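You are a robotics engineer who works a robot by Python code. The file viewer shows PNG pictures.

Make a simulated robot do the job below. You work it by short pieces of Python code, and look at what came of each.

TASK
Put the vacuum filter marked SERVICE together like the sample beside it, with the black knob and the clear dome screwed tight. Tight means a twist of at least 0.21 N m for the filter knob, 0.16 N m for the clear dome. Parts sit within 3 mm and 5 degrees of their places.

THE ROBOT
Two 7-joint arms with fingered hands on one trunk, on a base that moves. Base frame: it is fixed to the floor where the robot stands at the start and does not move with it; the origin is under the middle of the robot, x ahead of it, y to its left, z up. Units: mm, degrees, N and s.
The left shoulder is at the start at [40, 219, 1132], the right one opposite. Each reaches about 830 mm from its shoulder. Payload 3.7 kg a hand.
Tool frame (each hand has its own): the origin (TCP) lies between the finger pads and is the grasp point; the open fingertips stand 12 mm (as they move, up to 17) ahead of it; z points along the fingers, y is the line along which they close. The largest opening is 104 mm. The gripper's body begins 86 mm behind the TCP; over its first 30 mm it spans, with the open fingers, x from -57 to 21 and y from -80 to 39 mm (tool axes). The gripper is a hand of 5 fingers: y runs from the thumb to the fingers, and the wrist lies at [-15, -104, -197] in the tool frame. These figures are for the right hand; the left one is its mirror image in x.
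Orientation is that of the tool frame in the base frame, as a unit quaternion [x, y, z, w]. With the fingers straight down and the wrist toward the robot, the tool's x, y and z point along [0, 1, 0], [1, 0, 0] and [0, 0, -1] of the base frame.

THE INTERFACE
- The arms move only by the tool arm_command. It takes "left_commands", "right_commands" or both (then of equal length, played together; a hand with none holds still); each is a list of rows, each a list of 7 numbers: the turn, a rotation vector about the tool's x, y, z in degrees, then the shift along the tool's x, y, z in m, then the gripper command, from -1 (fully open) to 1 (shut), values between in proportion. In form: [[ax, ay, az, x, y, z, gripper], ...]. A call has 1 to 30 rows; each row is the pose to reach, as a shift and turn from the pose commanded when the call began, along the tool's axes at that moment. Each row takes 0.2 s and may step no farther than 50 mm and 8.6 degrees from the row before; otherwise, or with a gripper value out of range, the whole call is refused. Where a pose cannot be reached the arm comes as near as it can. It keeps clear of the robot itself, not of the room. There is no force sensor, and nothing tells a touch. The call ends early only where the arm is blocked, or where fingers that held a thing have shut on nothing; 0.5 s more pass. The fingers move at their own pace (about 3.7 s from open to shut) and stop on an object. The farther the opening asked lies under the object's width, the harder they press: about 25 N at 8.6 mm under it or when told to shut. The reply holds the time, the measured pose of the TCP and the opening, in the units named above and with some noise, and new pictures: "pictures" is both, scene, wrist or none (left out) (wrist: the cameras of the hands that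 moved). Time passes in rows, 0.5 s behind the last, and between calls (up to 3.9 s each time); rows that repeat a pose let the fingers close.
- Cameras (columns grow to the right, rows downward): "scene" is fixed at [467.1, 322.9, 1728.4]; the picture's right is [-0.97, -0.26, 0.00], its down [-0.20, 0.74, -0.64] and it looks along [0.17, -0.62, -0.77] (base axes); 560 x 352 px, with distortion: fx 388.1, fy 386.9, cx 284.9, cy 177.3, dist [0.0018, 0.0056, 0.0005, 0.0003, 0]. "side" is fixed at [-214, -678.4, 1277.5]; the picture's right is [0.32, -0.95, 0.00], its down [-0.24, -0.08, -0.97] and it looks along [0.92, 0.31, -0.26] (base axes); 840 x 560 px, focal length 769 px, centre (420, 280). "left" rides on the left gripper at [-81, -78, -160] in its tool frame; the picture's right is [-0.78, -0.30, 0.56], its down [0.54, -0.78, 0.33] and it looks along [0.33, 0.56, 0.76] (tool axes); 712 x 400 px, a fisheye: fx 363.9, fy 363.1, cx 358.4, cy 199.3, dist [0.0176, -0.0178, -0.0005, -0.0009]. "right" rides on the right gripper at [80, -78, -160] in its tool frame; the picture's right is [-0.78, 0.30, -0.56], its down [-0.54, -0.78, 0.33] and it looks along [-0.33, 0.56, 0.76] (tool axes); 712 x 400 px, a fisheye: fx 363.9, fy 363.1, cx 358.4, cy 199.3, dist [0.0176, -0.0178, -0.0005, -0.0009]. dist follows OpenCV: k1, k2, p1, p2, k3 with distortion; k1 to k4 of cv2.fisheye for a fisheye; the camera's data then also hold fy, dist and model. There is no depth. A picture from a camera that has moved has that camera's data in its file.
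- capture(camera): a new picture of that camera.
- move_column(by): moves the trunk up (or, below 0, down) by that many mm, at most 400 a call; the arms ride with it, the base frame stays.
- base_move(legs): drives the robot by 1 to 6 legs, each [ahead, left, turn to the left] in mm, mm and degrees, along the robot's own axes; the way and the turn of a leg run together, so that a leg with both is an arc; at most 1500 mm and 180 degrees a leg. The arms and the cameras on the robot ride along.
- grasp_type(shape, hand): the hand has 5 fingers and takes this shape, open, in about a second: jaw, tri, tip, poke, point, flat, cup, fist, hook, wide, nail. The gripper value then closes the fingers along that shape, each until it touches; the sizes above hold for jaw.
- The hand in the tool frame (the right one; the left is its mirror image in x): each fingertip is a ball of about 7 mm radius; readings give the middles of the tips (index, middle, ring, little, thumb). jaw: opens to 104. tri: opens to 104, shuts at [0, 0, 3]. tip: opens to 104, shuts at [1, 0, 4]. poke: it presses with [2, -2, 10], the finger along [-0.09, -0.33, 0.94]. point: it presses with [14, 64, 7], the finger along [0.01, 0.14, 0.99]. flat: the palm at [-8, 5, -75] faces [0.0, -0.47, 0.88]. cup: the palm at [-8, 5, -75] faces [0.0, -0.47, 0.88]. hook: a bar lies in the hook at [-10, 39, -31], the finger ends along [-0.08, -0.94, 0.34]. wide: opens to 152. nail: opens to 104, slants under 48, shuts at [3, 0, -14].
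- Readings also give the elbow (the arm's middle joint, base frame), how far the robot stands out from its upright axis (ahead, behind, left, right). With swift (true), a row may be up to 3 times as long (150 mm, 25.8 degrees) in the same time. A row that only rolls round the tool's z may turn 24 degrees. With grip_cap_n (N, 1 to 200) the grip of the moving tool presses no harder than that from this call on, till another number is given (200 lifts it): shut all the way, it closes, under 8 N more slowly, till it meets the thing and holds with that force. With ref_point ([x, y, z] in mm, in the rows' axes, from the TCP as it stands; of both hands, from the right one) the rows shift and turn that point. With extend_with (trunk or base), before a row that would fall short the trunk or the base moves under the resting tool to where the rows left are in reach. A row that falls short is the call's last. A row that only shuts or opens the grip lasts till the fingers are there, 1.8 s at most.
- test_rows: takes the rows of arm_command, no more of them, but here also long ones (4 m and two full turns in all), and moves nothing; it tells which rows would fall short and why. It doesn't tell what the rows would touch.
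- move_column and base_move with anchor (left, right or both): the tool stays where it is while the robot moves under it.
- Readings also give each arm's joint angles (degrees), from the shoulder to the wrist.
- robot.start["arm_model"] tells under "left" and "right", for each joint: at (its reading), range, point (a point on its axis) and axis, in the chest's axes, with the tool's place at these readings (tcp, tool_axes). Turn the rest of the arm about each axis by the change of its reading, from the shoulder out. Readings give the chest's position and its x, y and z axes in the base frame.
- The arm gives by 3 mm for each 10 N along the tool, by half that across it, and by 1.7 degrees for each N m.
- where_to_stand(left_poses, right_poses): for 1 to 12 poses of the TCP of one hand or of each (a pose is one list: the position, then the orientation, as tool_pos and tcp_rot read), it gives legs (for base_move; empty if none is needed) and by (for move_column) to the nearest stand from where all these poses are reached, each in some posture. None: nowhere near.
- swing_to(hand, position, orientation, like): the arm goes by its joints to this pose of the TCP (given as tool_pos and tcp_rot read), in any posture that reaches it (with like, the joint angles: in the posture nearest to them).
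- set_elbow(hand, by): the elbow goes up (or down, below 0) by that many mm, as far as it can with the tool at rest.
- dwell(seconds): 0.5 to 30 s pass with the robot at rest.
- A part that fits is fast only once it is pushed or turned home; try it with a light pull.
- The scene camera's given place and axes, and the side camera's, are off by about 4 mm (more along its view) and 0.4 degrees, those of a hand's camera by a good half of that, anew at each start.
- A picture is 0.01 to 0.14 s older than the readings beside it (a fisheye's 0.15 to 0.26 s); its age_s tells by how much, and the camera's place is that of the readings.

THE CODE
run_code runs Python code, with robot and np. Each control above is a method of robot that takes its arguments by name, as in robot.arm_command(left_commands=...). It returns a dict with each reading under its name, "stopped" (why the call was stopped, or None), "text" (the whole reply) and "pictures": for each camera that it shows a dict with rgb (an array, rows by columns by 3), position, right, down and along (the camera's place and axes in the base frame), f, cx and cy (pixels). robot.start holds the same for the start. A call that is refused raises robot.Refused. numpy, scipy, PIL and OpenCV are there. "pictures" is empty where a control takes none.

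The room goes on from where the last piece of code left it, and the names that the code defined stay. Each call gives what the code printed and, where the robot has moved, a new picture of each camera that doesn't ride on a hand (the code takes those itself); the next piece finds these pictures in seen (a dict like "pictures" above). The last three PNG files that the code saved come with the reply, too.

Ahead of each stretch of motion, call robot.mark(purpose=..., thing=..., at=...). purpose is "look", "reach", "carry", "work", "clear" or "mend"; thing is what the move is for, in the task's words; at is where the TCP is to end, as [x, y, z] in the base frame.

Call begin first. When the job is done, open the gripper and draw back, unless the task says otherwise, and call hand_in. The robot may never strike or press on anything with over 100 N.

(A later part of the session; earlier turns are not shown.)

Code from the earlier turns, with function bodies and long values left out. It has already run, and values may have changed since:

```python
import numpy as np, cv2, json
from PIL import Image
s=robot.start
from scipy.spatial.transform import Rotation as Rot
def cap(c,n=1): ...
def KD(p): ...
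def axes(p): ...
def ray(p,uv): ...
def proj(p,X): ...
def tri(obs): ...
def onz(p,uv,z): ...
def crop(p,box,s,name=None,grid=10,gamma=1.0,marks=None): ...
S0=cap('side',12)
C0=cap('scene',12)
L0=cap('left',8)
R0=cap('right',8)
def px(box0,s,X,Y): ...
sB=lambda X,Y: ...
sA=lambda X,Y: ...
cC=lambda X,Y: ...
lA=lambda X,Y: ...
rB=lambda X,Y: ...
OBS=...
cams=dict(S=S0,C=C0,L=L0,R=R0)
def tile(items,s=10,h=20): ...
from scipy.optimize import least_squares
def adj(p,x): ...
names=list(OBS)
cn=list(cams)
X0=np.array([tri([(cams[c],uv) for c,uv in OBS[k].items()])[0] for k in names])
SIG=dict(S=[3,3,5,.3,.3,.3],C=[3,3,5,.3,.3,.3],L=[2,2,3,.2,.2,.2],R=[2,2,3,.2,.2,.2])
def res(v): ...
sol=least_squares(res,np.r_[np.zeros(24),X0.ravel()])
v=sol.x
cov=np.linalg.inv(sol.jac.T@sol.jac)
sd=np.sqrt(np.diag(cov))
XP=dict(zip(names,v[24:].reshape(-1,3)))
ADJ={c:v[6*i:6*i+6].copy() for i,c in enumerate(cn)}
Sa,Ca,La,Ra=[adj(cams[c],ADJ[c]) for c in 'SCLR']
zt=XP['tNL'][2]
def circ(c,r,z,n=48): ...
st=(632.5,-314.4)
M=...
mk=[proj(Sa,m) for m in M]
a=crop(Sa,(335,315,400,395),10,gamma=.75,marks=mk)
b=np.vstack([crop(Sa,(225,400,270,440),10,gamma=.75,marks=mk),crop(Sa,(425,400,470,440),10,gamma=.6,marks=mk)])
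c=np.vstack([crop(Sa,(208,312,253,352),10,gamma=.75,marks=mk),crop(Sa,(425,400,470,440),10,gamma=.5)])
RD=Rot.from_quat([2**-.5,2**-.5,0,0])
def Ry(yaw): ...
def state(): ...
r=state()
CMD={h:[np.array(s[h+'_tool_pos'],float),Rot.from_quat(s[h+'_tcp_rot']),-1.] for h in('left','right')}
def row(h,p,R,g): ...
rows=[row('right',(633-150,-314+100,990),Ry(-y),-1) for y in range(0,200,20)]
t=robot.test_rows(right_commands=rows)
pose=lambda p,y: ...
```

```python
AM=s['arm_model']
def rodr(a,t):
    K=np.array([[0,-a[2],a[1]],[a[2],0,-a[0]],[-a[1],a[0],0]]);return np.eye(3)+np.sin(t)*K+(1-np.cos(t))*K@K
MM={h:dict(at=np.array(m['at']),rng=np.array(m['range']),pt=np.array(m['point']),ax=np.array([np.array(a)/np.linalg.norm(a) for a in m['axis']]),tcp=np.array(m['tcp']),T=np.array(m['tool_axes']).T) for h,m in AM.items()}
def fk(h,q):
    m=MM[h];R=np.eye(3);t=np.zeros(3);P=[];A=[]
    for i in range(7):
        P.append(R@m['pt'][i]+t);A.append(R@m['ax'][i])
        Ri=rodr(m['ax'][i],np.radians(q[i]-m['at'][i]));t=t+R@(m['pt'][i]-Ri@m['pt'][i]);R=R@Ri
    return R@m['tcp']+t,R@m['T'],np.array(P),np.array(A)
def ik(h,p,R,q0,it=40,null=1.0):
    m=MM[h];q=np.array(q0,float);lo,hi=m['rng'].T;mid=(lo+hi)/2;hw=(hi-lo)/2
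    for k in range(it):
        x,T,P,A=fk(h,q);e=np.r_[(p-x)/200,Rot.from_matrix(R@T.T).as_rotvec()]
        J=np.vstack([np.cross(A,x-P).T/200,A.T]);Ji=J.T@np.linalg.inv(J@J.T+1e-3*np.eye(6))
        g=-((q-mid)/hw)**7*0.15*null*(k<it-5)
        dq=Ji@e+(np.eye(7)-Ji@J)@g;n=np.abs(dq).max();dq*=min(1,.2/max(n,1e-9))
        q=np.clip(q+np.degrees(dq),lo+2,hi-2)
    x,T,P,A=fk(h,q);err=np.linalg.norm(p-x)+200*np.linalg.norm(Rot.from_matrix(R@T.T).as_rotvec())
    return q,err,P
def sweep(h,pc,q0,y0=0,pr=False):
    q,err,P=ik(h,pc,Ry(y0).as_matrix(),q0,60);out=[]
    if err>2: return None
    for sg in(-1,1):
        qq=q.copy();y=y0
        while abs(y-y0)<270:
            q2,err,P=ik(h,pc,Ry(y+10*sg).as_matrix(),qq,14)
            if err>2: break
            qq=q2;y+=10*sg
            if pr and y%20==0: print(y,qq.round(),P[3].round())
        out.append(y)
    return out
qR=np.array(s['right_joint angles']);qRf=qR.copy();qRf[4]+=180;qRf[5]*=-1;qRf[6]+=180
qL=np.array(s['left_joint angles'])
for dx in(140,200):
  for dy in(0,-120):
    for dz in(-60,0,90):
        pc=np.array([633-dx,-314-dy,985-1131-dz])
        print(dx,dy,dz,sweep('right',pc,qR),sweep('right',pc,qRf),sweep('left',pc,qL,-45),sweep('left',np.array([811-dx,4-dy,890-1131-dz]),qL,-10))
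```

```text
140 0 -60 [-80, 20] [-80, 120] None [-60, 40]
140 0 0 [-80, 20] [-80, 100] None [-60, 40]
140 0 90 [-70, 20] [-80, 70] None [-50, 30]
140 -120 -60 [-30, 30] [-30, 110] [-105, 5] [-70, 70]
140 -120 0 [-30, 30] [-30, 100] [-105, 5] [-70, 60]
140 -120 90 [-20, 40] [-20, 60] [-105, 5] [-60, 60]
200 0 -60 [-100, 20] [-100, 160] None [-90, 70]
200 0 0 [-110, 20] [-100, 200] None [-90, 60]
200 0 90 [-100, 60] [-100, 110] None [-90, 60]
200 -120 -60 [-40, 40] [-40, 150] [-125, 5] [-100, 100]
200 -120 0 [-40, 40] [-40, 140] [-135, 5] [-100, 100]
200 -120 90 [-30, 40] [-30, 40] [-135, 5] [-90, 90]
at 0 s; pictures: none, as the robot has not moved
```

```python
qL2=np.array([60,40,-40,70,80,-70,30.])
for dx,dy in[(200,-40),(200,-70),(215,-50)]:
    for dz in(0,):
        pc=np.array([633-dx,-314-dy,985-1131-dz])
        print(dx,dy,dz,sweep('right',pc,qRf,pr=(dx==215)),sweep('right',pc+[0,0,100],qRf,60),sweep('left',pc+[0,0,50],qL2,-50),sweep('left',np.array([811-dx,4-dy,890-1131-dz]),qL2,-10))
off=np.array([210,-50,0])
rows=[row('left',np.array(p)-off,Ry(y),-1) for p,y in[((557,-182,980),-45),((557,-182,868),-45),((557,-182,1010),-45),((633,-314,1020),-50),((633,-314,930),-50),((633,-314,1020),-50),((811,4,980),-15),((811,4,890),-15),((811,4,980),-15),((633,-314,1040),-50),((633,-314,960),-50)]]
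print(robot.test_rows(left_commands=rows)['text'])
q,e,P=ik('right',np.array([640,-590,1130])-off-[0,0,1131],Ry(80).as_matrix(),qRf,80);print(q.round(),e,P[3]+[0,0,1131])
```

```text
200 -40 0 [-80, 180] [-80, 150] [-90, -40] [-100, 80]
200 -70 0 [-70, 160] [-60, 150] [-100, -20] [-100, 90]
-20 [-31. 127.  32. 133.  70. -64.  96.] [ 157. -463.  164.]
-40 [-38. 134.  39. 130.  76. -77. 116.] [ 191. -437.  173.]
-60 [-43. 139.  45. 125.  84. -87. 132.] [ 220. -413.  174.]
-80 [-47. 144.  47. 117.  94. -94. 146.] [ 243. -390.  173.]
20 [-24. 114.  24. 128.  85. -43.  37.] [ 111. -503.  120.]
40 [-28. 111.  27. 121. 106. -42.  -1.] [ 112. -509.  102.]
60 [-37. 111.  36. 113. 125. -48. -35.] [ 128. -508.   93.]
80 [-45. 115.  42. 104. 138. -59. -62.] [ 154. -498.   94.]
100 [-52. 121.  47.  95. 145. -71. -82.] [ 186. -481.   99.]
120 [ -56.  128.   49.   88.  148.  -82. -100.] [ 217. -459.  105.]
140 [ -59.  134.   49.   83.  148.  -92. -116.] [ 244. -434.  111.]
160 [ -60.  140.   49.   81.  144. -100. -132.] [ 264. -410.  117.]
180 [ -60.  144.   50.   82.  138. -105. -147.] [ 276. -391.  122.]
215 -50 0 [-80, 180] [-80, 160] [-100, -30] [-110, 90]
every row is in reach
left fingertips at the last pose, as now bent (base frame): [[455.0, -312.0, 959.0], [469.0, -302.0, 958.0], [483.0, -292.0, 962.0], [492.0, -280.0, 981.0], [385.0, -218.0, 959.0]]
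[ -59.  131.   59.   11.  138. -113. -105.] 76.17698340818464 [ 233.09164751 -446.16819011 1236.16051159]
at 0 s; pictures: scene, side
```

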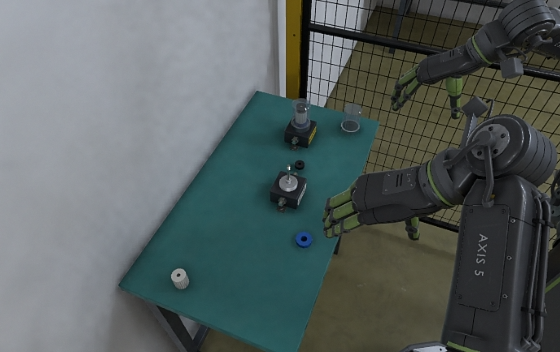

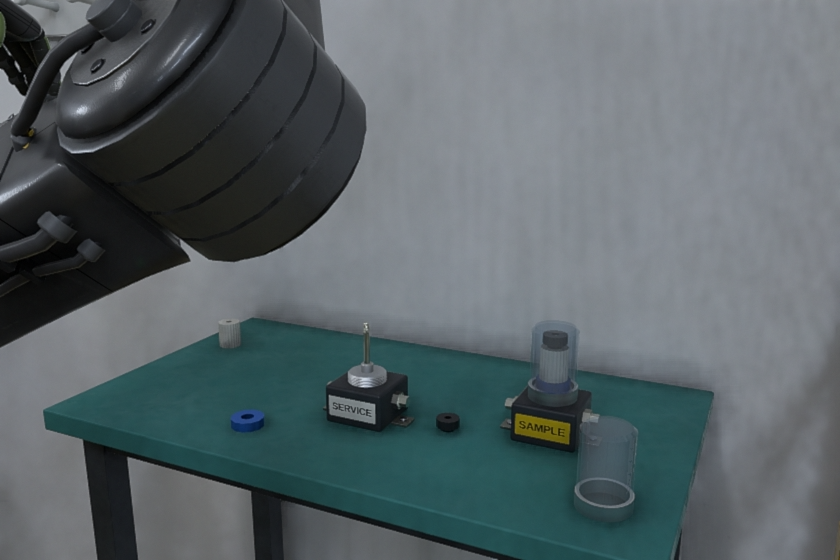

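```python
rng=np.random.default_rng(0)
pc=np.array([633,-314,985-1131])-off
lo,hi=MM['right']['rng'].T;sols=[]
for i in range(40):
    q,e,P=ik('right',pc,Ry(40).as_matrix(),rng.uniform(lo,hi),80)
    if e<2 and all(np.abs(q-x).max()>35 for x in sols):
        sols.append(q);print(q.round(),P[3].round(),sweep('right',pc,q,40),sweep('right',pc+[0,0,100],q,40))
```

```text
[ 138.  -20.  134.  120.  -88.  -72. -127.] [ 252. -121.  216.] [30, 120] None
[-18. 139.  -0. 120. -20.  18. 136.] [ 130. -424.  224.] [40, 160] [40, 150]
[ 46.  67. -27. 120.  85. -79.   2.] [ 145. -506.  -77.] [-120, 180] [-130, 130]
[-30. 111.  30. 120. 106. -43.  -1.] [ 116. -510.   99.] [-80, 180] [-80, 150]
[103.  78. -95. 120.  95. -59.   2.] [ 123. -523.   20.] [-120, 180] [-130, 130]
at 0 s; pictures: none, as the robot has not moved
```

```python
def show(r,hs=('left','right')):
    print('t',r['time'],'stopped',r['stopped'],'base',r.get('robot x, y, heading'),'chest',r.get('chest position'))
    for h in hs:
        R=Rot.from_quat(r[h+'_tcp_rot']);e=(R*RD.inv()).as_euler('zyx',degrees=True)
        print(h,r[h+'_tool_pos'],'yaw,ty,tx',e.round(2),'gap',r[h+'_finger_gap'],'\n  q',r[h+'_joint angles'],'elbow',r[h+'_elbow'],'\n  tips',r[h+'_fingertips'])
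pr=np.array([590,-540,1090.])-off
q,e,P=ik('right',pr-[0,0,1131],Ry(60).as_matrix(),qRf,80);print(q.round(),e,P[3]+[0,0,1131])
assert e<2
robot.mark(purpose='reach',thing='black knob',at=list(pr))
r=robot.swing_to(hand='right',position=list(pr),orientation=list(Ry(60).as_quat()),like=list(q));show(r)
if r['stopped'] is None:
    robot.mark(purpose='reach',thing='vacuum filter marked SERVICE',at=[636,-59,1242])
    r=robot.base_move(legs=[[210,-48,0]]);show(r)
```

```text
[-12. 100.  29.  77. 130. -93. -62.] 3.2328340716556946e-12 [  69.70281056 -527.7897577  1191.79287024]
t 5.8 stopped None base [1.0, -1.6, -0.2] chest [1.8, -1.4, 1132.1]
left [425.7, -9.3, 1241.9] yaw,ty,tx [0.08 0.08 0.08] gap 103.7 
  q [121.6, 12.0, -68.2, 87.8, 83.7, -110.3, 73.8] elbow [304.2, 264.5, 1299.1] 
  tips [[-5.7, 58.0, 2.7], [10.7, 59.8, 4.1], [28.3, 60.1, 0.0], [43.2, 56.5, -18.8], [0.4, -59.0, 2.1]]
right [379.9, -490.5, 1090.2] yaw,ty,tx [59.98  0.19  0.17] gap 103.9 
  q [-10.2, 99.9, 28.0, 78.1, 130.3, -92.6, -60.8] elbow [68.3, -529.5, 1190.9] 
  tips [[6.4, 57.2, 3.4], [-11.6, 59.1, 3.5], [-28.2, 59.0, 0.7], [-43.5, 57.1, -19.6], [0.3, -57.8, 2.4]]
t 8.2 stopped None base [209.8, -43.5, -0.1] chest [213.9, -50.3, 1130.8]
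left [638.8, -58.2, 1241.0] yaw,ty,tx [0.08 0.16 0.16] gap 103.7 
  q [121.6, 12.0, -68.2, 87.9, 83.7, -110.4, 73.8] elbow [513.4, 221.7, 1303.4] 
  tips [[-5.7, 58.0, 2.7], [10.7, 59.8, 4.1], [28.3, 60.1, 0.0], [43.2, 56.5, -18.8], [0.4, -59.0, 2.1]]
right [590.6, -538.1, 1090.6] yaw,ty,tx [59.98  0.19  0.17] gap 103.9 
  q [-10.1, 99.9, 27.9, 78.1, 130.2, -92.7, -60.8] elbow [279.0, -579.2, 1190.4] 
  tips [[6.4, 57.2, 3.4], [-11.6, 59.1, 3.5], [-28.2, 59.0, 0.7], [-43.5, 57.1, -19.6], [0.3, -57.8, 2.4]]
at 8 s; pictures: scene, side
```

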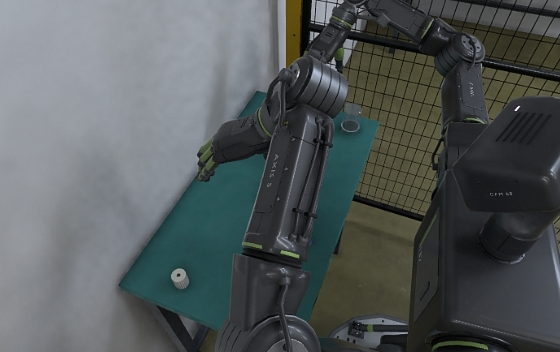

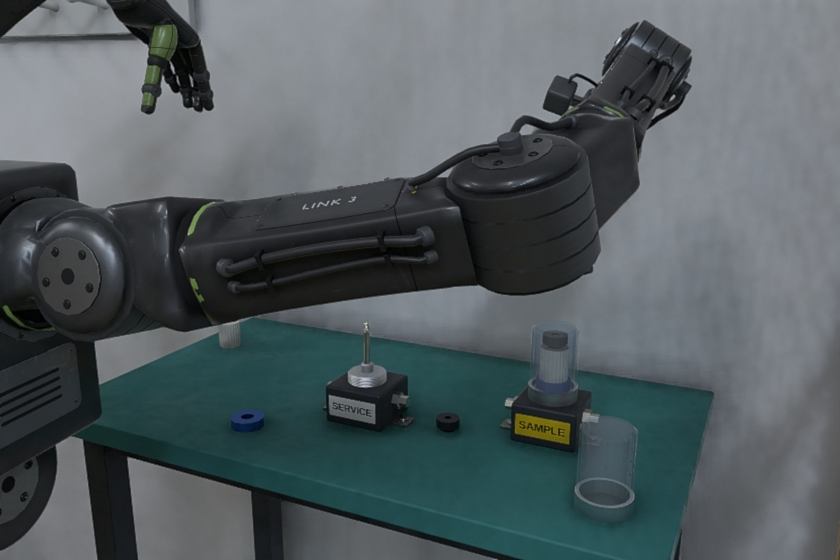

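```python
def cap(c,n=6):
    ps=[robot.capture(camera=c)['pictures'][c] for i in range(n)]
    p=dict(ps[-1]); p['rgb']=np.clip(np.mean([q['rgb'].astype(float) for q in ps],0)+.5,0,255).astype(np.uint8)
    p['possd']=np.std([q['position'] for q in ps],0)
    for k in('position','right','down','along'): p[k]=np.mean([q[k] for q in ps],0)
    return p
L1=cap('left');R1=cap('right');print(L1['position'],L1['possd'],R1['possd'])
def sync(r,h):
    CMD[h][0]=np.array(r[h+'_tool_pos'],float);CMD[h][1]=Rot.from_quat(r[h+'_tcp_rot'])
sync(r,'left');sync(r,'right')
G=lambda w:1-2*w/104.
def path(h,wps,v=35,w=7.5,ease=True):
    # wps: list of (pos,Rot,grip); rounded polyline, eased at both ends
    P=[CMD[h][0]];Rs=[CMD[h][1]];Gs=[CMD[h][2]]
    for p,R,g in wps: P.append(np.array(p,float));Rs.append(R);Gs.append(Gs[-1] if g is None else g)
    d=[max(np.linalg.norm(P[i+1]-P[i])/v,np.degrees((Rs[i].inv()*Rs[i+1]).magnitude())/w,1e-3) for i in range(len(wps))]
    T=np.r_[0,np.cumsum(d)];n=max(1,int(np.ceil(T[-1]+(1 if ease and T[-1]>1.5 else 0))))
    st=np.ones(n)
    if ease and n>2: st[0]=st[-1]=.5
    ts=np.cumsum(st)/st.sum()*T[-1];out=[]
    for t in ts:
        i=min(np.searchsorted(T,t-1e-9)-1,len(d)-1);i=max(i,0);u=min(1,(t-T[i])/d[i])
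        out.append([P[i]+u*(P[i+1]-P[i]),Rs[i]*Rot.from_rotvec(u*(Rs[i].inv()*Rs[i+1]).as_rotvec()),Gs[i+1]])
    return out
def play(h,poses,**kw):
    global last
    for k in range(0,len(poses),30):
        ch=poses[k:k+30]
        last=robot.arm_command(**{h+'_commands':[row(h,*x) for x in ch]},**kw)
        if last['stopped'] is not None:
            print('STOPPED',last['text']);sync(last,h);CMD[h][2]=ch[-1][2];return last
        CMD[h]=[np.array(ch[-1][0],float),ch[-1][1],ch[-1][2]]
    return last
def move(h,wps,v=35,w=7.5,**kw): return play(h,path(h,wps,v,w),**kw)
robot.mark(purpose='reach',thing='blue ring',at=[557,-182,930])
r=robot.grasp_type(shape='tri',hand='left');show(r,['left'])
r=move('left',[((556.6,-182.4,930),Ry(-50),G(62))]);show(r,['left'])
L2=cap('left');rL2=r
Image.fromarray(L1['rgb']).save('a.png');Image.fromarray(R1['rgb']).save('b.png');crop(L2,(0,0,712,400),2,'c.png',grid=20);
```

```text
[ 560.5 -137.6 1401.2] [0. 0. 0.] [5.68434189e-14 0.00000000e+00 0.00000000e+00]
t 9.1 stopped None base [209.7, -43.4, -0.1] chest [212.4, -49.4, 1132.3]
left [638.4, -58.0, 1241.3] yaw,ty,tx [0.08 0.08 0.08] gap 102.1 
  q [121.6, 12.0, -68.2, 87.9, 83.7, -110.3, 73.8] elbow [514.2, 217.4, 1302.4] 
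  tips [[-8.9, 57.9, 3.5], [9.0, 59.2, 3.2], [26.6, -6.6, -52.0], [36.9, -9.4, -55.9], [0.4, -59.0, 2.1]]
t 12.4 stopped None base [209.7, -43.4, -0.1] chest [212.5, -49.7, 1132.0]
left [554.0, -181.3, 932.7] yaw,ty,tx [-50.01   0.07  -0.15] gap 61.6 
  q [92.0, 8.1, -91.8, 116.0, 58.0, -69.2, 64.8] elbow [569.3, 200.0, 1140.9] 
  tips [[-8.7, 38.9, 3.6], [9.8, 38.0, 3.9], [24.2, -7.1, -54.9], [36.3, -9.2, -62.9], [-0.2, -38.5, 3.5]]
at 12 s; pictures: scene, side, a.png, b.png, c.png
```

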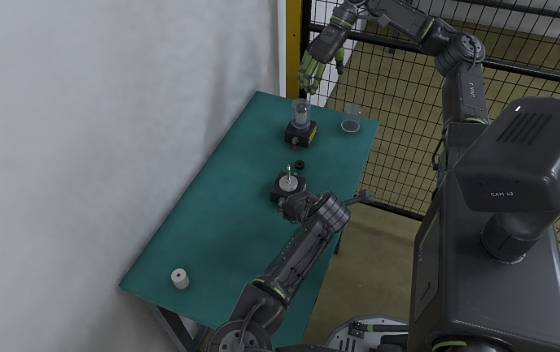

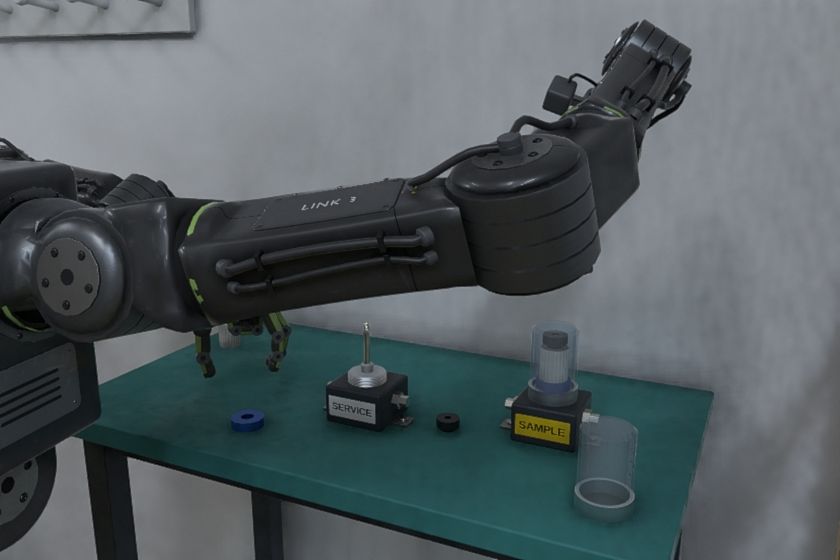

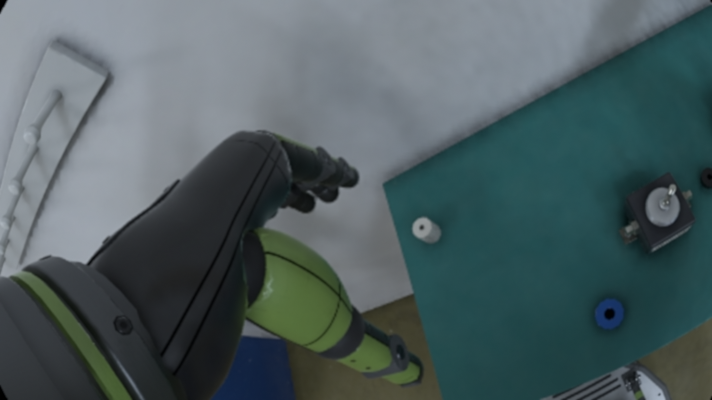

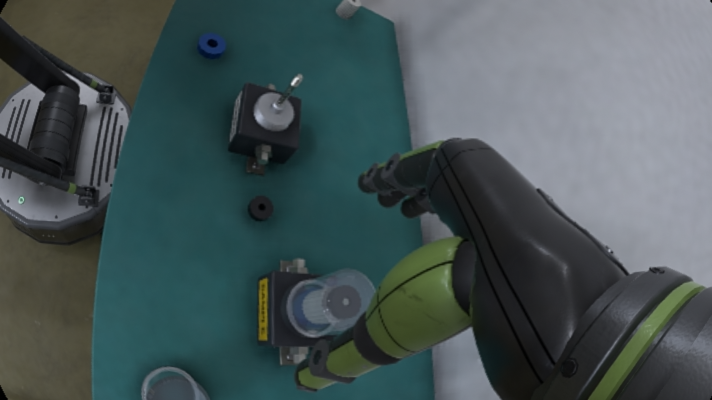

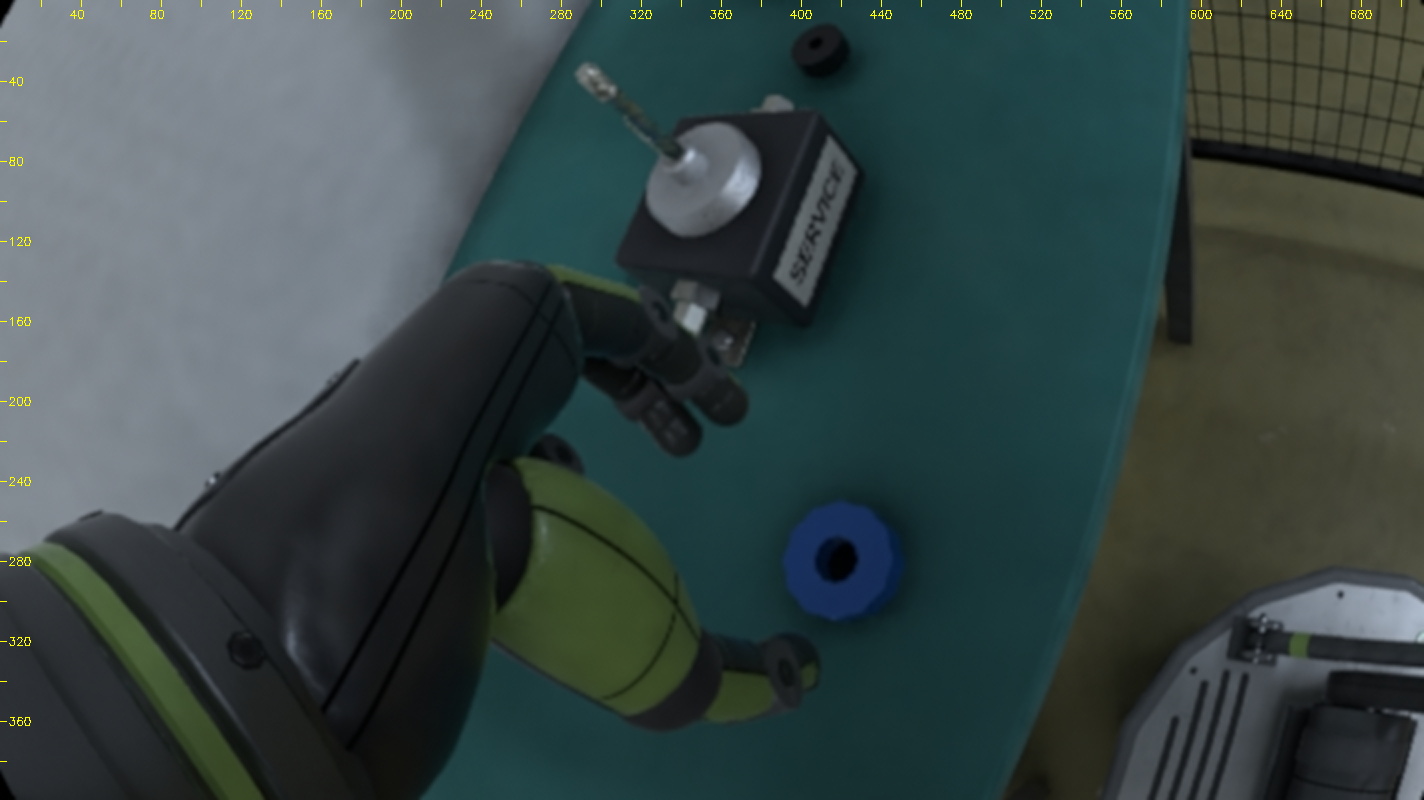

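```python
def tiles(p,A,keys,h=14,s=10,gamma=.7,cols=5):
    pa=adj(p,A);ims=[]
    for k in keys:
        X=XP[k] if isinstance(k,str) else k
        u,v=proj(pa,X)[0];u0,v0=int(round(u)),int(round(v))
        pad=dict(rgb=np.pad(p['rgb'],((60,60),(60,60),(0,0))))
        im=crop(pad,(u0-h+60,v0-h+60,u0+h+60,v0+h+60),s,grid=0,gamma=gamma,marks=[[(u+60,v+60)]]).copy()
        cv2.putText(im,f'{k if isinstance(k,str) else ""} {u0-h},{v0-h}',(3,12),0,.45,(255,255,0),1);ims.append(im)
    while len(ims)%cols: ims.append(np.zeros_like(ims[0]))
    return np.vstack([np.hstack(ims[i:i+cols]) for i in range(0,len(ims),cols)])
Image.fromarray(tiles(L1,ADJ['L'],['ring','elem','stud','tFL','knob'],h=15)).save('a.png')
Image.fromarray(tiles(R1,ADJ['R'],['ring','knob','stud','tFL','sknob','sTL','sTR','sBR','sBL'],h=15)).save('b.png')
def tipsW(r,h): return np.array(r[h+'_tool_pos'])+Rot.from_quat(r[h+'_tcp_rot']).apply(r[h+'_fingertips'])
tw=tipsW(rL2,'left')
Image.fromarray(tiles(L2,ADJ['L'],['ring','knob','stud','lTL','lTR','lBR','lBL',tw[0],tw[1],tw[4]],h=15)).save('c.png')
print(L2['position'],np.array(rL2['left_tool_pos'])+Rot.from_quat(rL2['left_tcp_rot']).apply([-81,-78,-160]))
```

```text
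[ 440.6 -172.3 1092.3] [ 442.00619649 -173.17634799 1092.81369165]
at 12 s; pictures: a.png, b.png, c.png
```

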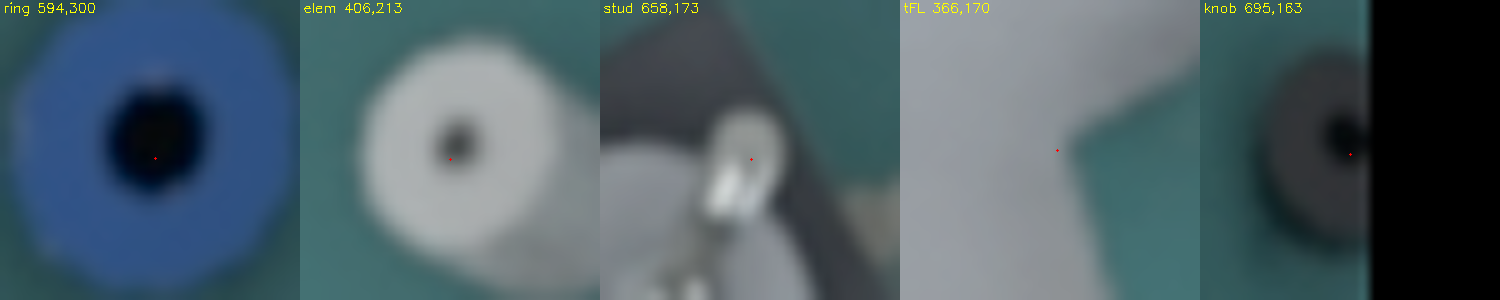

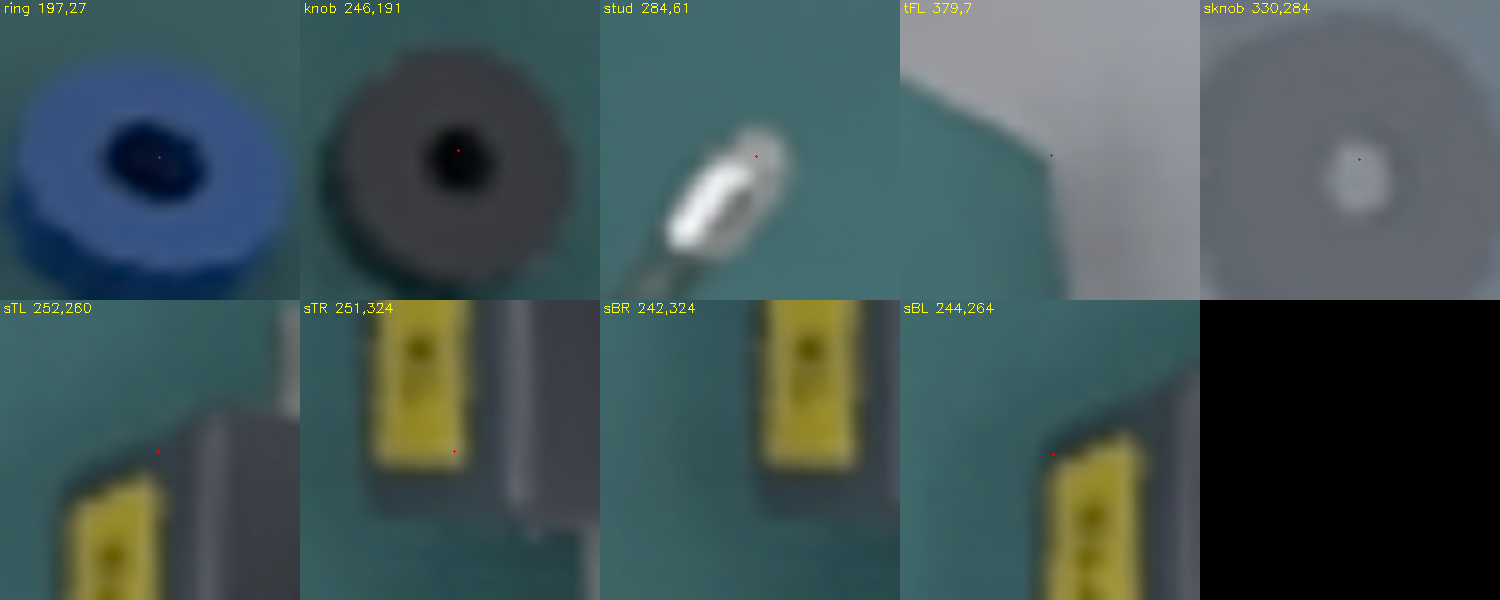

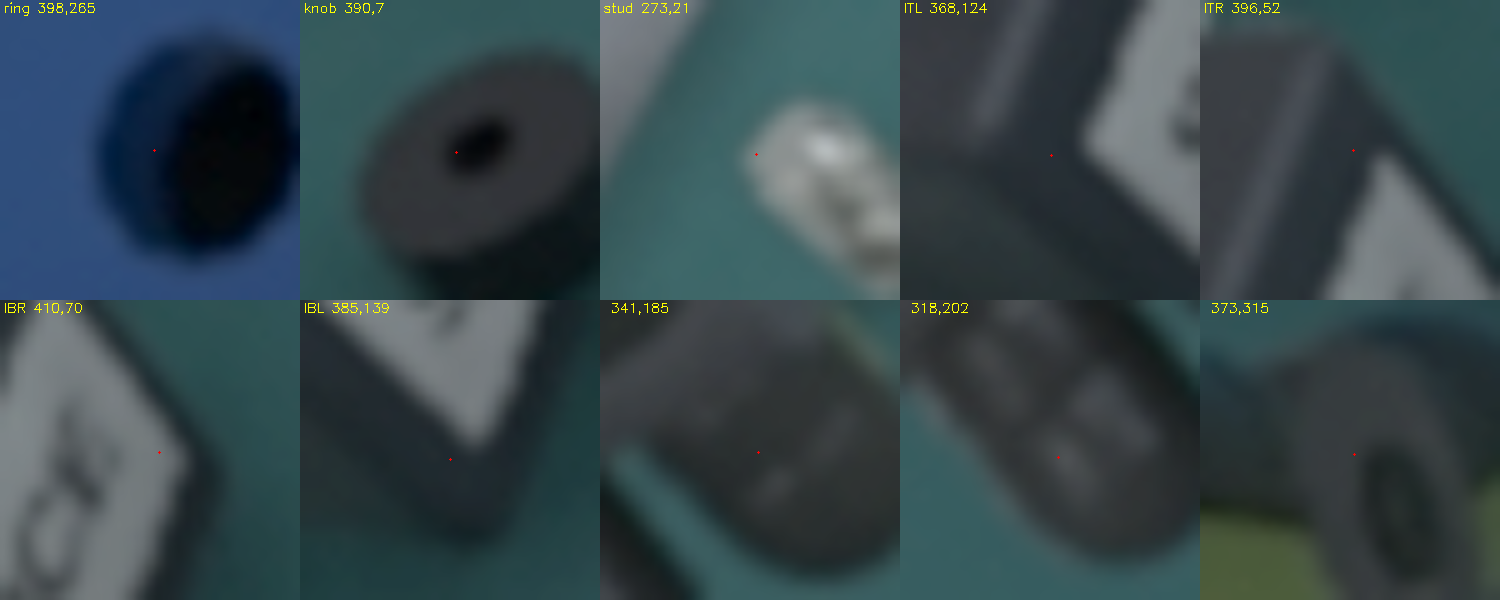

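```python
print(list(robot.capture(camera='left').keys()))
T=lambda x0,y0,X,Y,s=10:(x0+(X%300)/s-.5,y0+(Y%300)/s-.5)
VIEW=dict(S=(S0,'S'),C=(C0,'C'),L=(L0,'L'),R=(R0,'R'),L1=(L1,'L'),R1=(R1,'R'),L2=(L2,'L'))
def add(view,**kw):
    for k,uv in kw.items(): OBS.setdefault(k,{})[view]=uv
add('L1',ring=T(594,300,156,138),elem=T(406,213,457,144),stud=T(658,173,748,141),tFL=T(366,170,1066,141))
add('R1',ring=T(197,27,155,162),knob=T(246,191,460,160),stud=T(284,61,759,157),tFL=T(379,7,1047,161),sTL=T(252,260,162,466),sTR=T(251,324,466,469),sBR=T(242,324,762,466),sBL=T(244,264,1048,466))
add('L2',ring=T(398,265,199,148),knob=T(390,7,480,147),stud=T(273,21,793,141),lTL=T(368,124,1079,150),lTR=T(396,52,1382,145),lBR=T(410,70,192,458),lBL=T(385,139,483,453))
TIPOBS=[('L2',rL2['left_fingertips'][0],(362.7,200.5)),('L2',rL2['left_fingertips'][1],(339.7,216.2))]
def nomcam(h):
    p=dict(L0 if h=='L' else R0);sg=1 if h=='L' else -1
    p['position']=np.array([-80.5*sg,-78,-160.]);p['right']=np.array([-.7773,-.295*sg,.5557*sg]);p['down']=np.array([.5335*sg,-.778,.332]);p['along']=np.array([.334*sg,.555,.762]);return p
def bundle(pr=True):
    global XP,ADJ,VA
    names=[k for k in OBS if len(OBS[k])>1];vs=[k for k in VIEW if VIEW[k][1] in 'LR'];nv=24+6*len(vs)
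    X0=np.array([XP[k] if k in XP else tri([(adj(VIEW[c][0],ADJ[VIEW[c][1]]),uv) for c,uv in OBS[k].items()])[0] for k in names])
    def unpack(v):
        A={c:v[6*i:6*i+6] for i,c in enumerate('SCLR')}
        cs={k:adj(p,A[c]+(v[24+6*vs.index(k):30+6*vs.index(k)] if k in vs else 0)) for k,(p,c) in VIEW.items()}
        return A,cs,dict(zip(names,v[nv:].reshape(-1,3)))
    def res(v):
        A,cs,X=unpack(v);r=[]
        for c in VIEW:
            ks=[k for k in names if c in OBS[k]]
            if ks: r+=list(((proj(cs[c],[X[k] for k in ks])-[OBS[k][c] for k in ks])/np.array([[.8 if k[0]=='t' else .35] for k in ks])).ravel())
        for c in 'SCLR': r+=list(A[c]/SIG[c])
        r+=list((v[24:nv].reshape(-1,6)/[.6,.6,.6,.08,.08,.08]).ravel())
        for c,t,uv in TIPOBS:
            h=VIEW[c][1];r+=list((proj(adj(nomcam(h),A[h]),t)[0]-uv)/1.5)
        for a,b in [('tNL','tFL'),('tFL','tFR'),('lTL','lTR'),('lTL','sTL'),('lTR','sTR'),('lBL','lBR'),('lBL','sBL'),('lBR','sBR')]: r.append((X[a][2]-X[b][2])/.3)
        return np.array(r)
    sol=least_squares(res,np.r_[np.concatenate([ADJ[c] for c in 'SCLR']),np.zeros(6*len(vs)),X0.ravel()]);v=sol.x
    ADJ,VA,X=unpack(v);XP.update(X);sd=np.sqrt(np.diag(np.linalg.inv(sol.jac.T@sol.jac)))
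    if pr:
        print('cost',sol.cost,len(sol.fun)-len(v));print(v[:nv].reshape(-1,6).round(2),vs)
        for i,k in enumerate(names):
            if k[0] not in 'l' and k[:2] not in('sT','sB'): print(k,XP[k].round(1),sd[nv+3*i:nv+3+3*i].round(1))
SIG=dict(S=[4,4,6,.4,.4,.4],C=[4,4,6,.4,.4,.4],L=[2.3,2.3,3.5,.25,.25,.25],R=[2.3,2.3,3.5,.25,.25,.25])
np.set_printoptions(suppress=True,linewidth=150)
bundle()
S2=cap('side')
def ball(p,X,r=7):
    o=p['position'];d=X-o;d/=np.linalg.norm(d);a=np.cross(d,[0,0,1.]);a/=np.linalg.norm(a);b=np.cross(d,a);t=np.linspace(0,6.283,24)[:,None]
    return proj(p,X+r*(np.cos(t)*a+np.sin(t)*b))
Sx=adj(S2,ADJ['S']);crop(Sx,(185,305,305,440),7,'a.png',gamma=.6,marks=[ball(Sx,t) for t in tw[[0,1,4]]])
Lx=adj(nomcam('L'),ADJ['L']);Lx['rgb']=L2['rgb'];crop(Lx,(300,160,470,370),5,'b.png',gamma=.55,marks=[ball(Lx,np.array(t)) for t in np.array(rL2['left_fingertips'])[[0,1,4]]]);
```

```text
['stopped', 'text', 'taken', 'pictures']
cost 34.177476294533875 100
[[-3.3  -0.63 -7.87  0.04  0.05  0.1 ]
 [-0.83  3.11 -1.21  0.21  0.16  0.02]
 [-1.72  0.87  0.76  0.19  0.   -0.01]
 [ 1.06 -0.9  -2.56  0.08 -0.39 -0.02]
 [ 0.37 -0.32  0.09 -0.02 -0.    0.02]
 [ 0.03 -0.02 -0.43  0.02 -0.01  0.01]
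 [-0.04  0.36 -0.45  0.05 -0.01 -0.04]
 [ 0.04 -0.04  0.35 -0.01 -0.03 -0.01]
 [-0.2  -0.    0.4  -0.01  0.    0.02]] ['L', 'R', 'L1', 'R1', 'L2']
ring [ 556.5 -181.9  863.3] [0.9 0.7 1.6]
knob [ 627.8 -425.2  867.4] [1.1 1.  1.6]
elem [812.2   4.6 891.3] [1.5 1.  2. ]
stud [ 632.9 -314.5  978.4] [1.  0.8 1.4]
sknob [ 656.  -549.6  981.5] [1.8 1.3 1.6]
tNL [511.3 101.  849.9] [1.5 1.5 2.1]
tFL [956.8  49.9 849.9] [2.1 1.5 2.1]
tFR [ 866.  -746.   849.9] [3.5 2.2 2.1]
at 12 s; pictures: a.png, b.png
```

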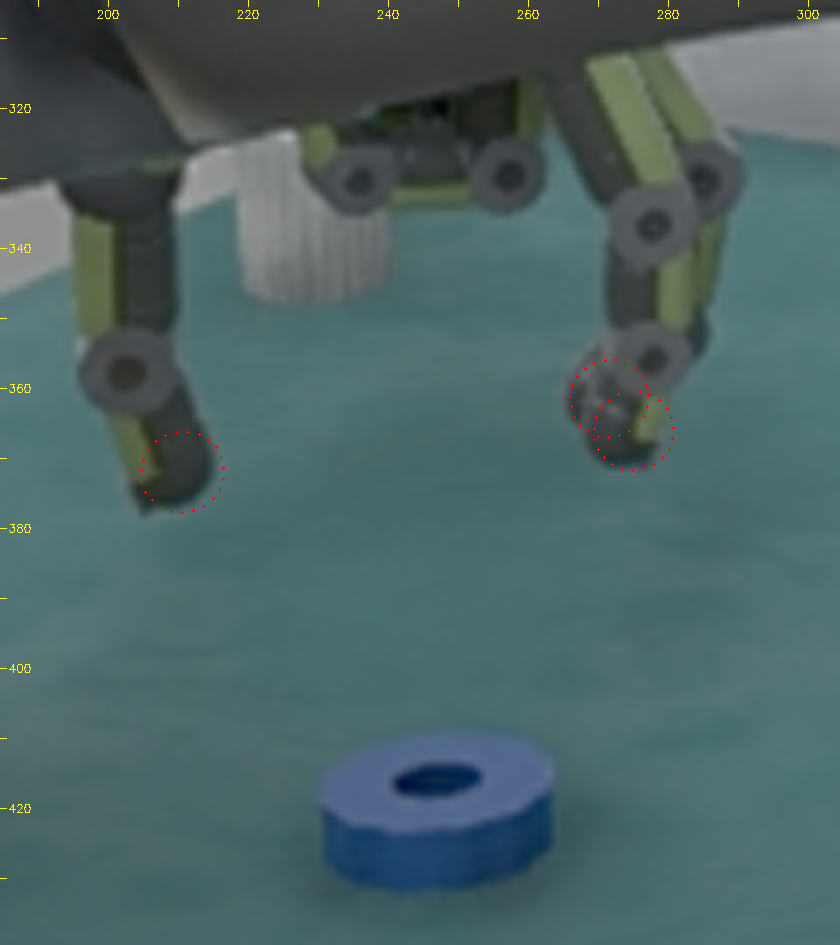

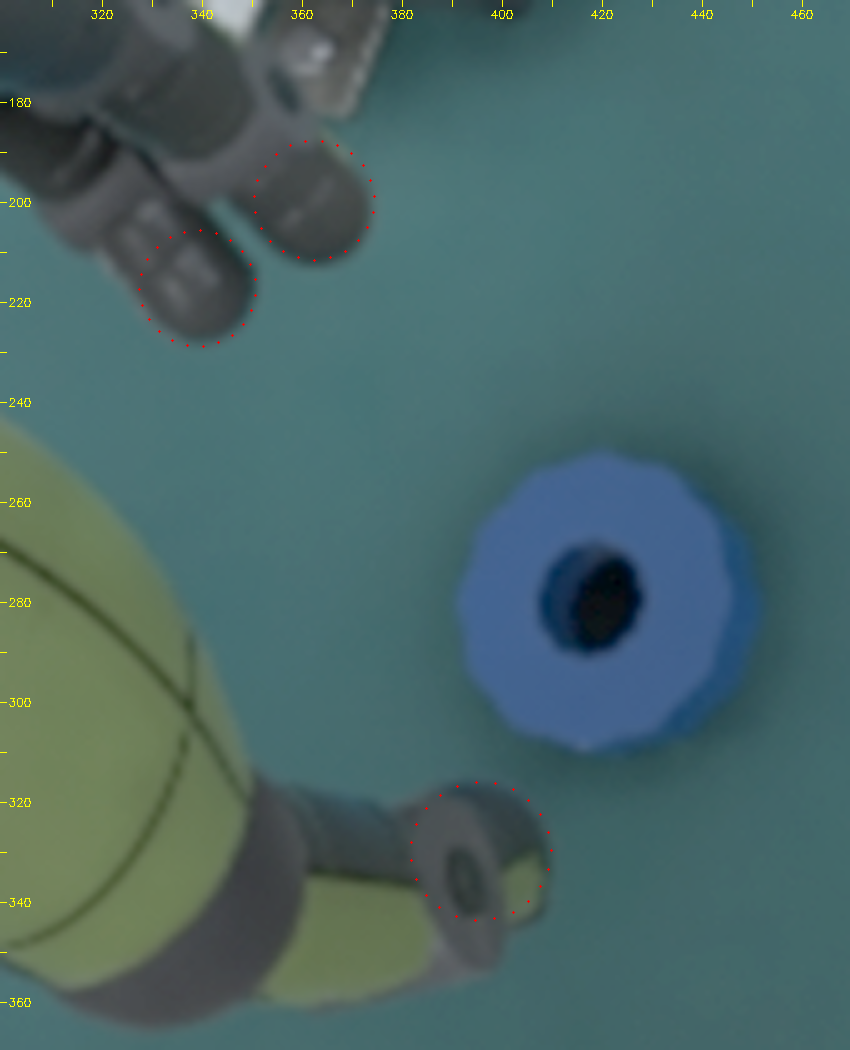

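```python
def toolpose(p,h):
    n=nomcam(h);Rm=axes(p).T@axes(n);return p['position']-Rm@n['position'],Rot.from_matrix(Rm)
def tp(p,h):
    x,R=toolpose(p,h);print('tcp(cam)',x.round(1),(R*RD.inv()).as_euler('zyx',degrees=True).round(2));return x,R
tp(L0,'L');tp(R0,'R');tp(L1,'L');tp(R1,'R');x,R=tp(L2,'L')
CMD['left'][0]=(x+np.array(rL2['left_tool_pos']))/2
robot.mark(purpose='reach',thing='blue ring',at=[556.5,-181.9,863.3])
r=move('left',[((556.5,-181.9,863.3),Ry(-50),G(54))],v=22);show(r,['left'])
L3=cap('left');tp(L3,'L');S3=cap('side');rL3=r
Sx=adj(S3,ADJ['S']);a=crop(Sx,(195,360,305,450),7,gamma=.6,marks=[ball(Sx,t) for t in tipsW(r,'left')[[0,1,4]]])
Lx=adj(L3,ADJ['L']);b=crop(Lx,(280,160,460,370),3,gamma=.55,marks=[proj(Lx,circ(XP['ring'],20,XP['ring'][2])),proj(Lx,circ(XP['ring'],8,XP['ring'][2]))])
Image.fromarray(np.hstack([a,b])).save('a.png')
```

```text
tcp(cam) [ 424.5   -7.9 1242.6] [0.02 0.06 0.06]
tcp(cam) [ 353.9 -341.6 1202.5] [-0.03 -0.06  0.07]
tcp(cam) [ 638.1  -56.9 1241.1] [-0.02  0.14  0.09]
tcp(cam) [ 590.2 -537.2 1089.8] [60.09  0.19  0.27]
tcp(cam) [ 552.5 -180.7  932.4] [-49.91  -0.02  -0.2 ]
t 13.8 stopped None base [209.7, -43.4, -0.1] chest [212.6, -49.7, 1132.0]
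left [556.8, -181.6, 862.2] yaw,ty,tx [-50.01   0.07  -0.15] gap 52.0 
  q [83.8, 7.8, -98.4, 113.6, 47.0, -65.6, 66.1] elbow [566.1, 193.3, 1094.2] 
  tips [[-8.5, 33.6, 4.2], [8.5, 34.4, 4.0], [24.2, -7.1, -54.9], [36.7, -8.2, -62.0], [0.5, -34.7, 3.1]]
tcp(cam) [ 557.2 -182.5  862.8] [-50.07  -0.02  -0.24]
at 14 s; pictures: scene, side, a.png
```

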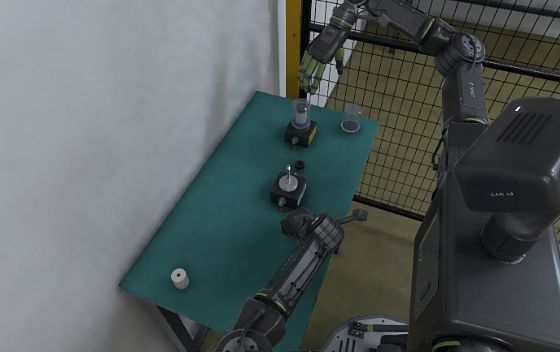

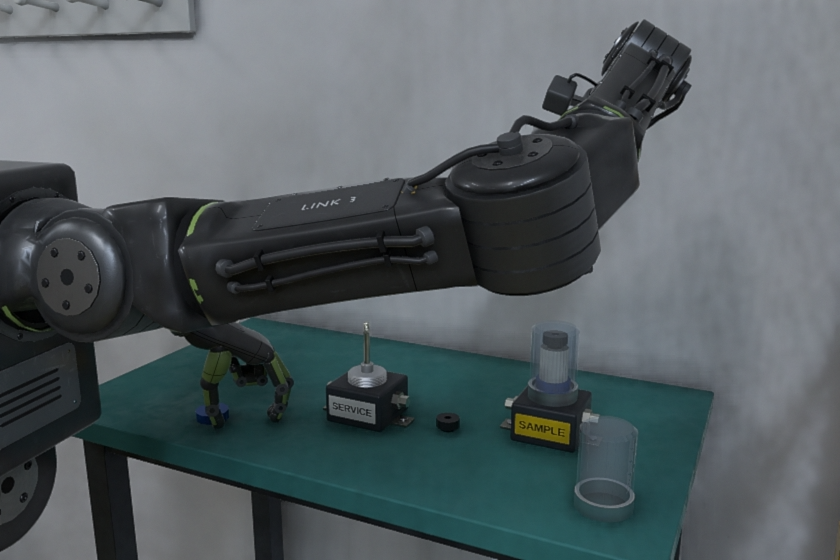

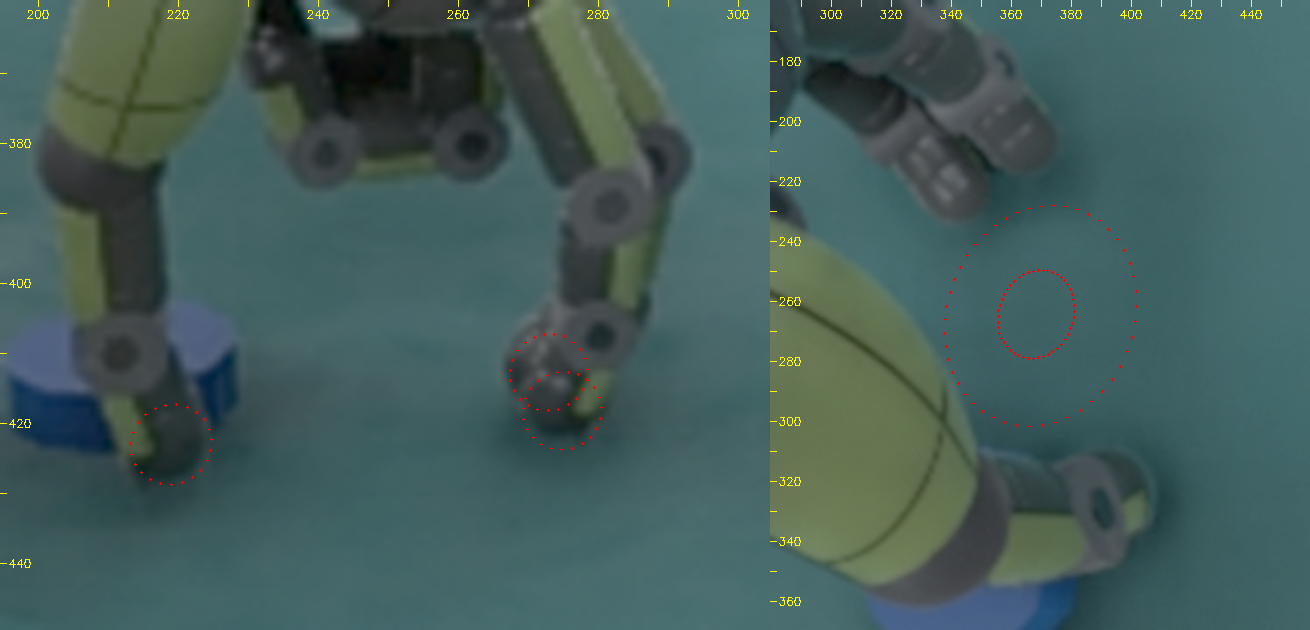

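```python
R3=cap('right');C3=cap('scene')
Image.fromarray(np.vstack([L3['rgb'],R3['rgb']])).save('a.png')
crop(R3,(170,0,290,80),10,'b.png',gamma=.7,grid=5)
print(onz(Sx,(212,409.5),863.3))
print(r['text'])
```

```text
[ 558.77171847 -129.15149456  863.3       ]
time: 13.8
left_tool_pos: [556.8, -181.6, 862.2]
left_tcp_rot: [0.94, 0.342, -0.001, 0.001]
left_finger_gap: 52.0
left_shape: tri
left_fingertips: [[-8.5, 33.6, 4.2], [8.5, 34.4, 4.0], [24.2, -7.1, -54.9], [36.7, -8.2, -62.0], [0.5, -34.7, 3.1]]
left_joint angles: [83.8, 7.8, -98.4, 113.6, 47.0, -65.6, 66.1]
left_elbow: [566.1, 193.3, 1094.2]
right_tool_pos: [590.3, -538.0, 1090.9]
right_tcp_rot: [0.259, 0.966, 0.001, -0.002]
right_finger_gap: 103.9
right_shape: jaw
right_fingertips: [[6.4, 57.2, 3.4], [-11.6, 59.1, 3.5], [-28.2, 59.0, 0.7], [-43.5, 57.1, -19.6], [0.3, -57.8, 2.4]]
right_joint angles: [-10.2, 100.0, 28.0, 78.1, 130.3, -92.6, -60.8]
right_elbow: [281.1, -577.7, 1191.1]
left joints allow a turn about the tool's z of: [160.0, -100.0]
trunk travel left (down, up): [-369.0, 103.0]
robot x, y, heading: [209.7, -43.4, -0.1]
stands out: [456.0, 364.0, 304.0, 642.0]
chest position: [212.6, -49.7, 1132.0]
chest axes: [[1.0, -0.0002, -0.0013], [0.0002, 1.0, 0.0026], [0.0013, -0.0026, 1.0]]
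at 14 s; pictures: a.png, b.png
```

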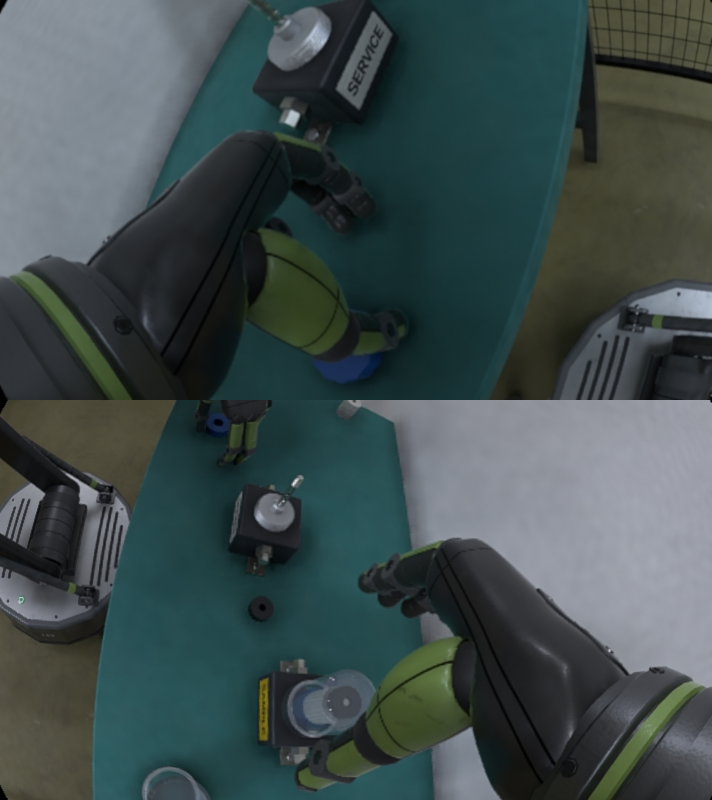

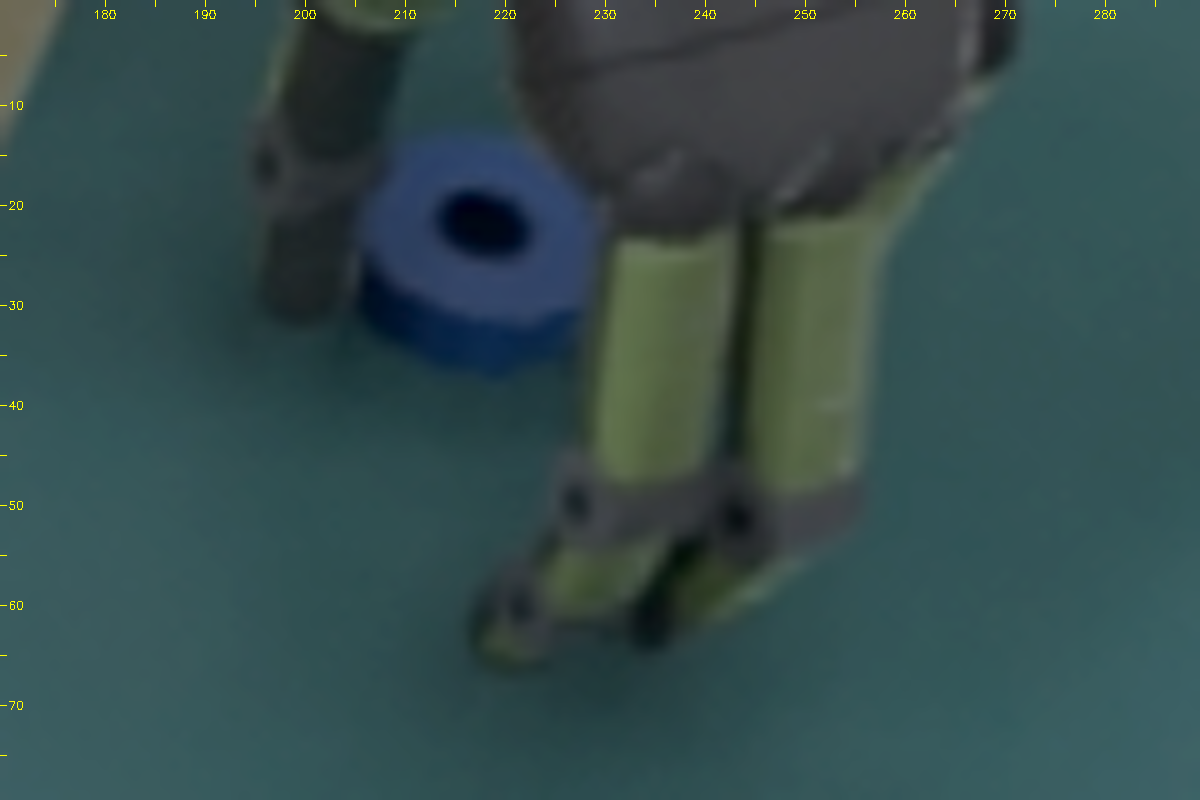

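```python
a=onz(VA['R1'],(217.9,21.9),863.3);b=onz(adj(R3,ADJ['R']),(217.9,21.9),863.3);print(a,b)
ring2=(a+b)/2
robot.mark(purpose='mend',thing='blue ring',at=list(ring2))
p0=CMD['left'][0]
r=move('left',[(p0+[0,0,18],Ry(-50),G(60)),(p0*.8+ring2*.2+[0,0,32],Ry(-50),None),(p0*.2+ring2*.8+[0,0,32],Ry(-50),None),(ring2+[0,0,22],Ry(-50),None),(ring2+[-.5,0,.5],Ry(-50),None)],v=13);show(r,['left'])
L3=cap('left');tp(L3,'L');S3=cap('side');rL3=r
Sx=adj(S3,ADJ['S']);a=crop(Sx,(160,355,270,445),7,gamma=.6,marks=[ball(Sx,t) for t in tipsW(r,'left')[[0,1,4]]])
Lx=adj(L3,ADJ['L']);b=crop(Lx,(280,160,460,370),3,gamma=.55,marks=[proj(Lx,circ(ring2,20,863.3)),proj(Lx,circ(ring2,8,863.3))])
Image.fromarray(np.hstack([a,b])).save('a.png')
```

```text
[ 561.17474939 -135.4640644   863.3       ] [ 560.59759839 -135.25479529  863.3       ]
t 16.1 stopped None base [209.7, -43.4, -0.1] chest [212.3, -50.6, 1130.5]
left [562.4, -135.0, 863.7] yaw,ty,tx [-50.01   0.07  -0.15] gap 59.6 
  q [85.0, 16.5, -99.5, 120.2, 46.9, -63.6, 64.8] elbow [559.0, 242.6, 1099.9] 
  tips [[-10.1, 36.9, 3.7], [8.5, 36.8, 3.7], [24.2, -7.1, -54.9], [36.7, -8.2, -62.0], [0.1, -38.4, 3.3]]
tcp(cam) [ 561.9 -135.   863.7] [-49.95   0.05  -0.05]
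at 16 s; pictures: scene, side, a.png
```

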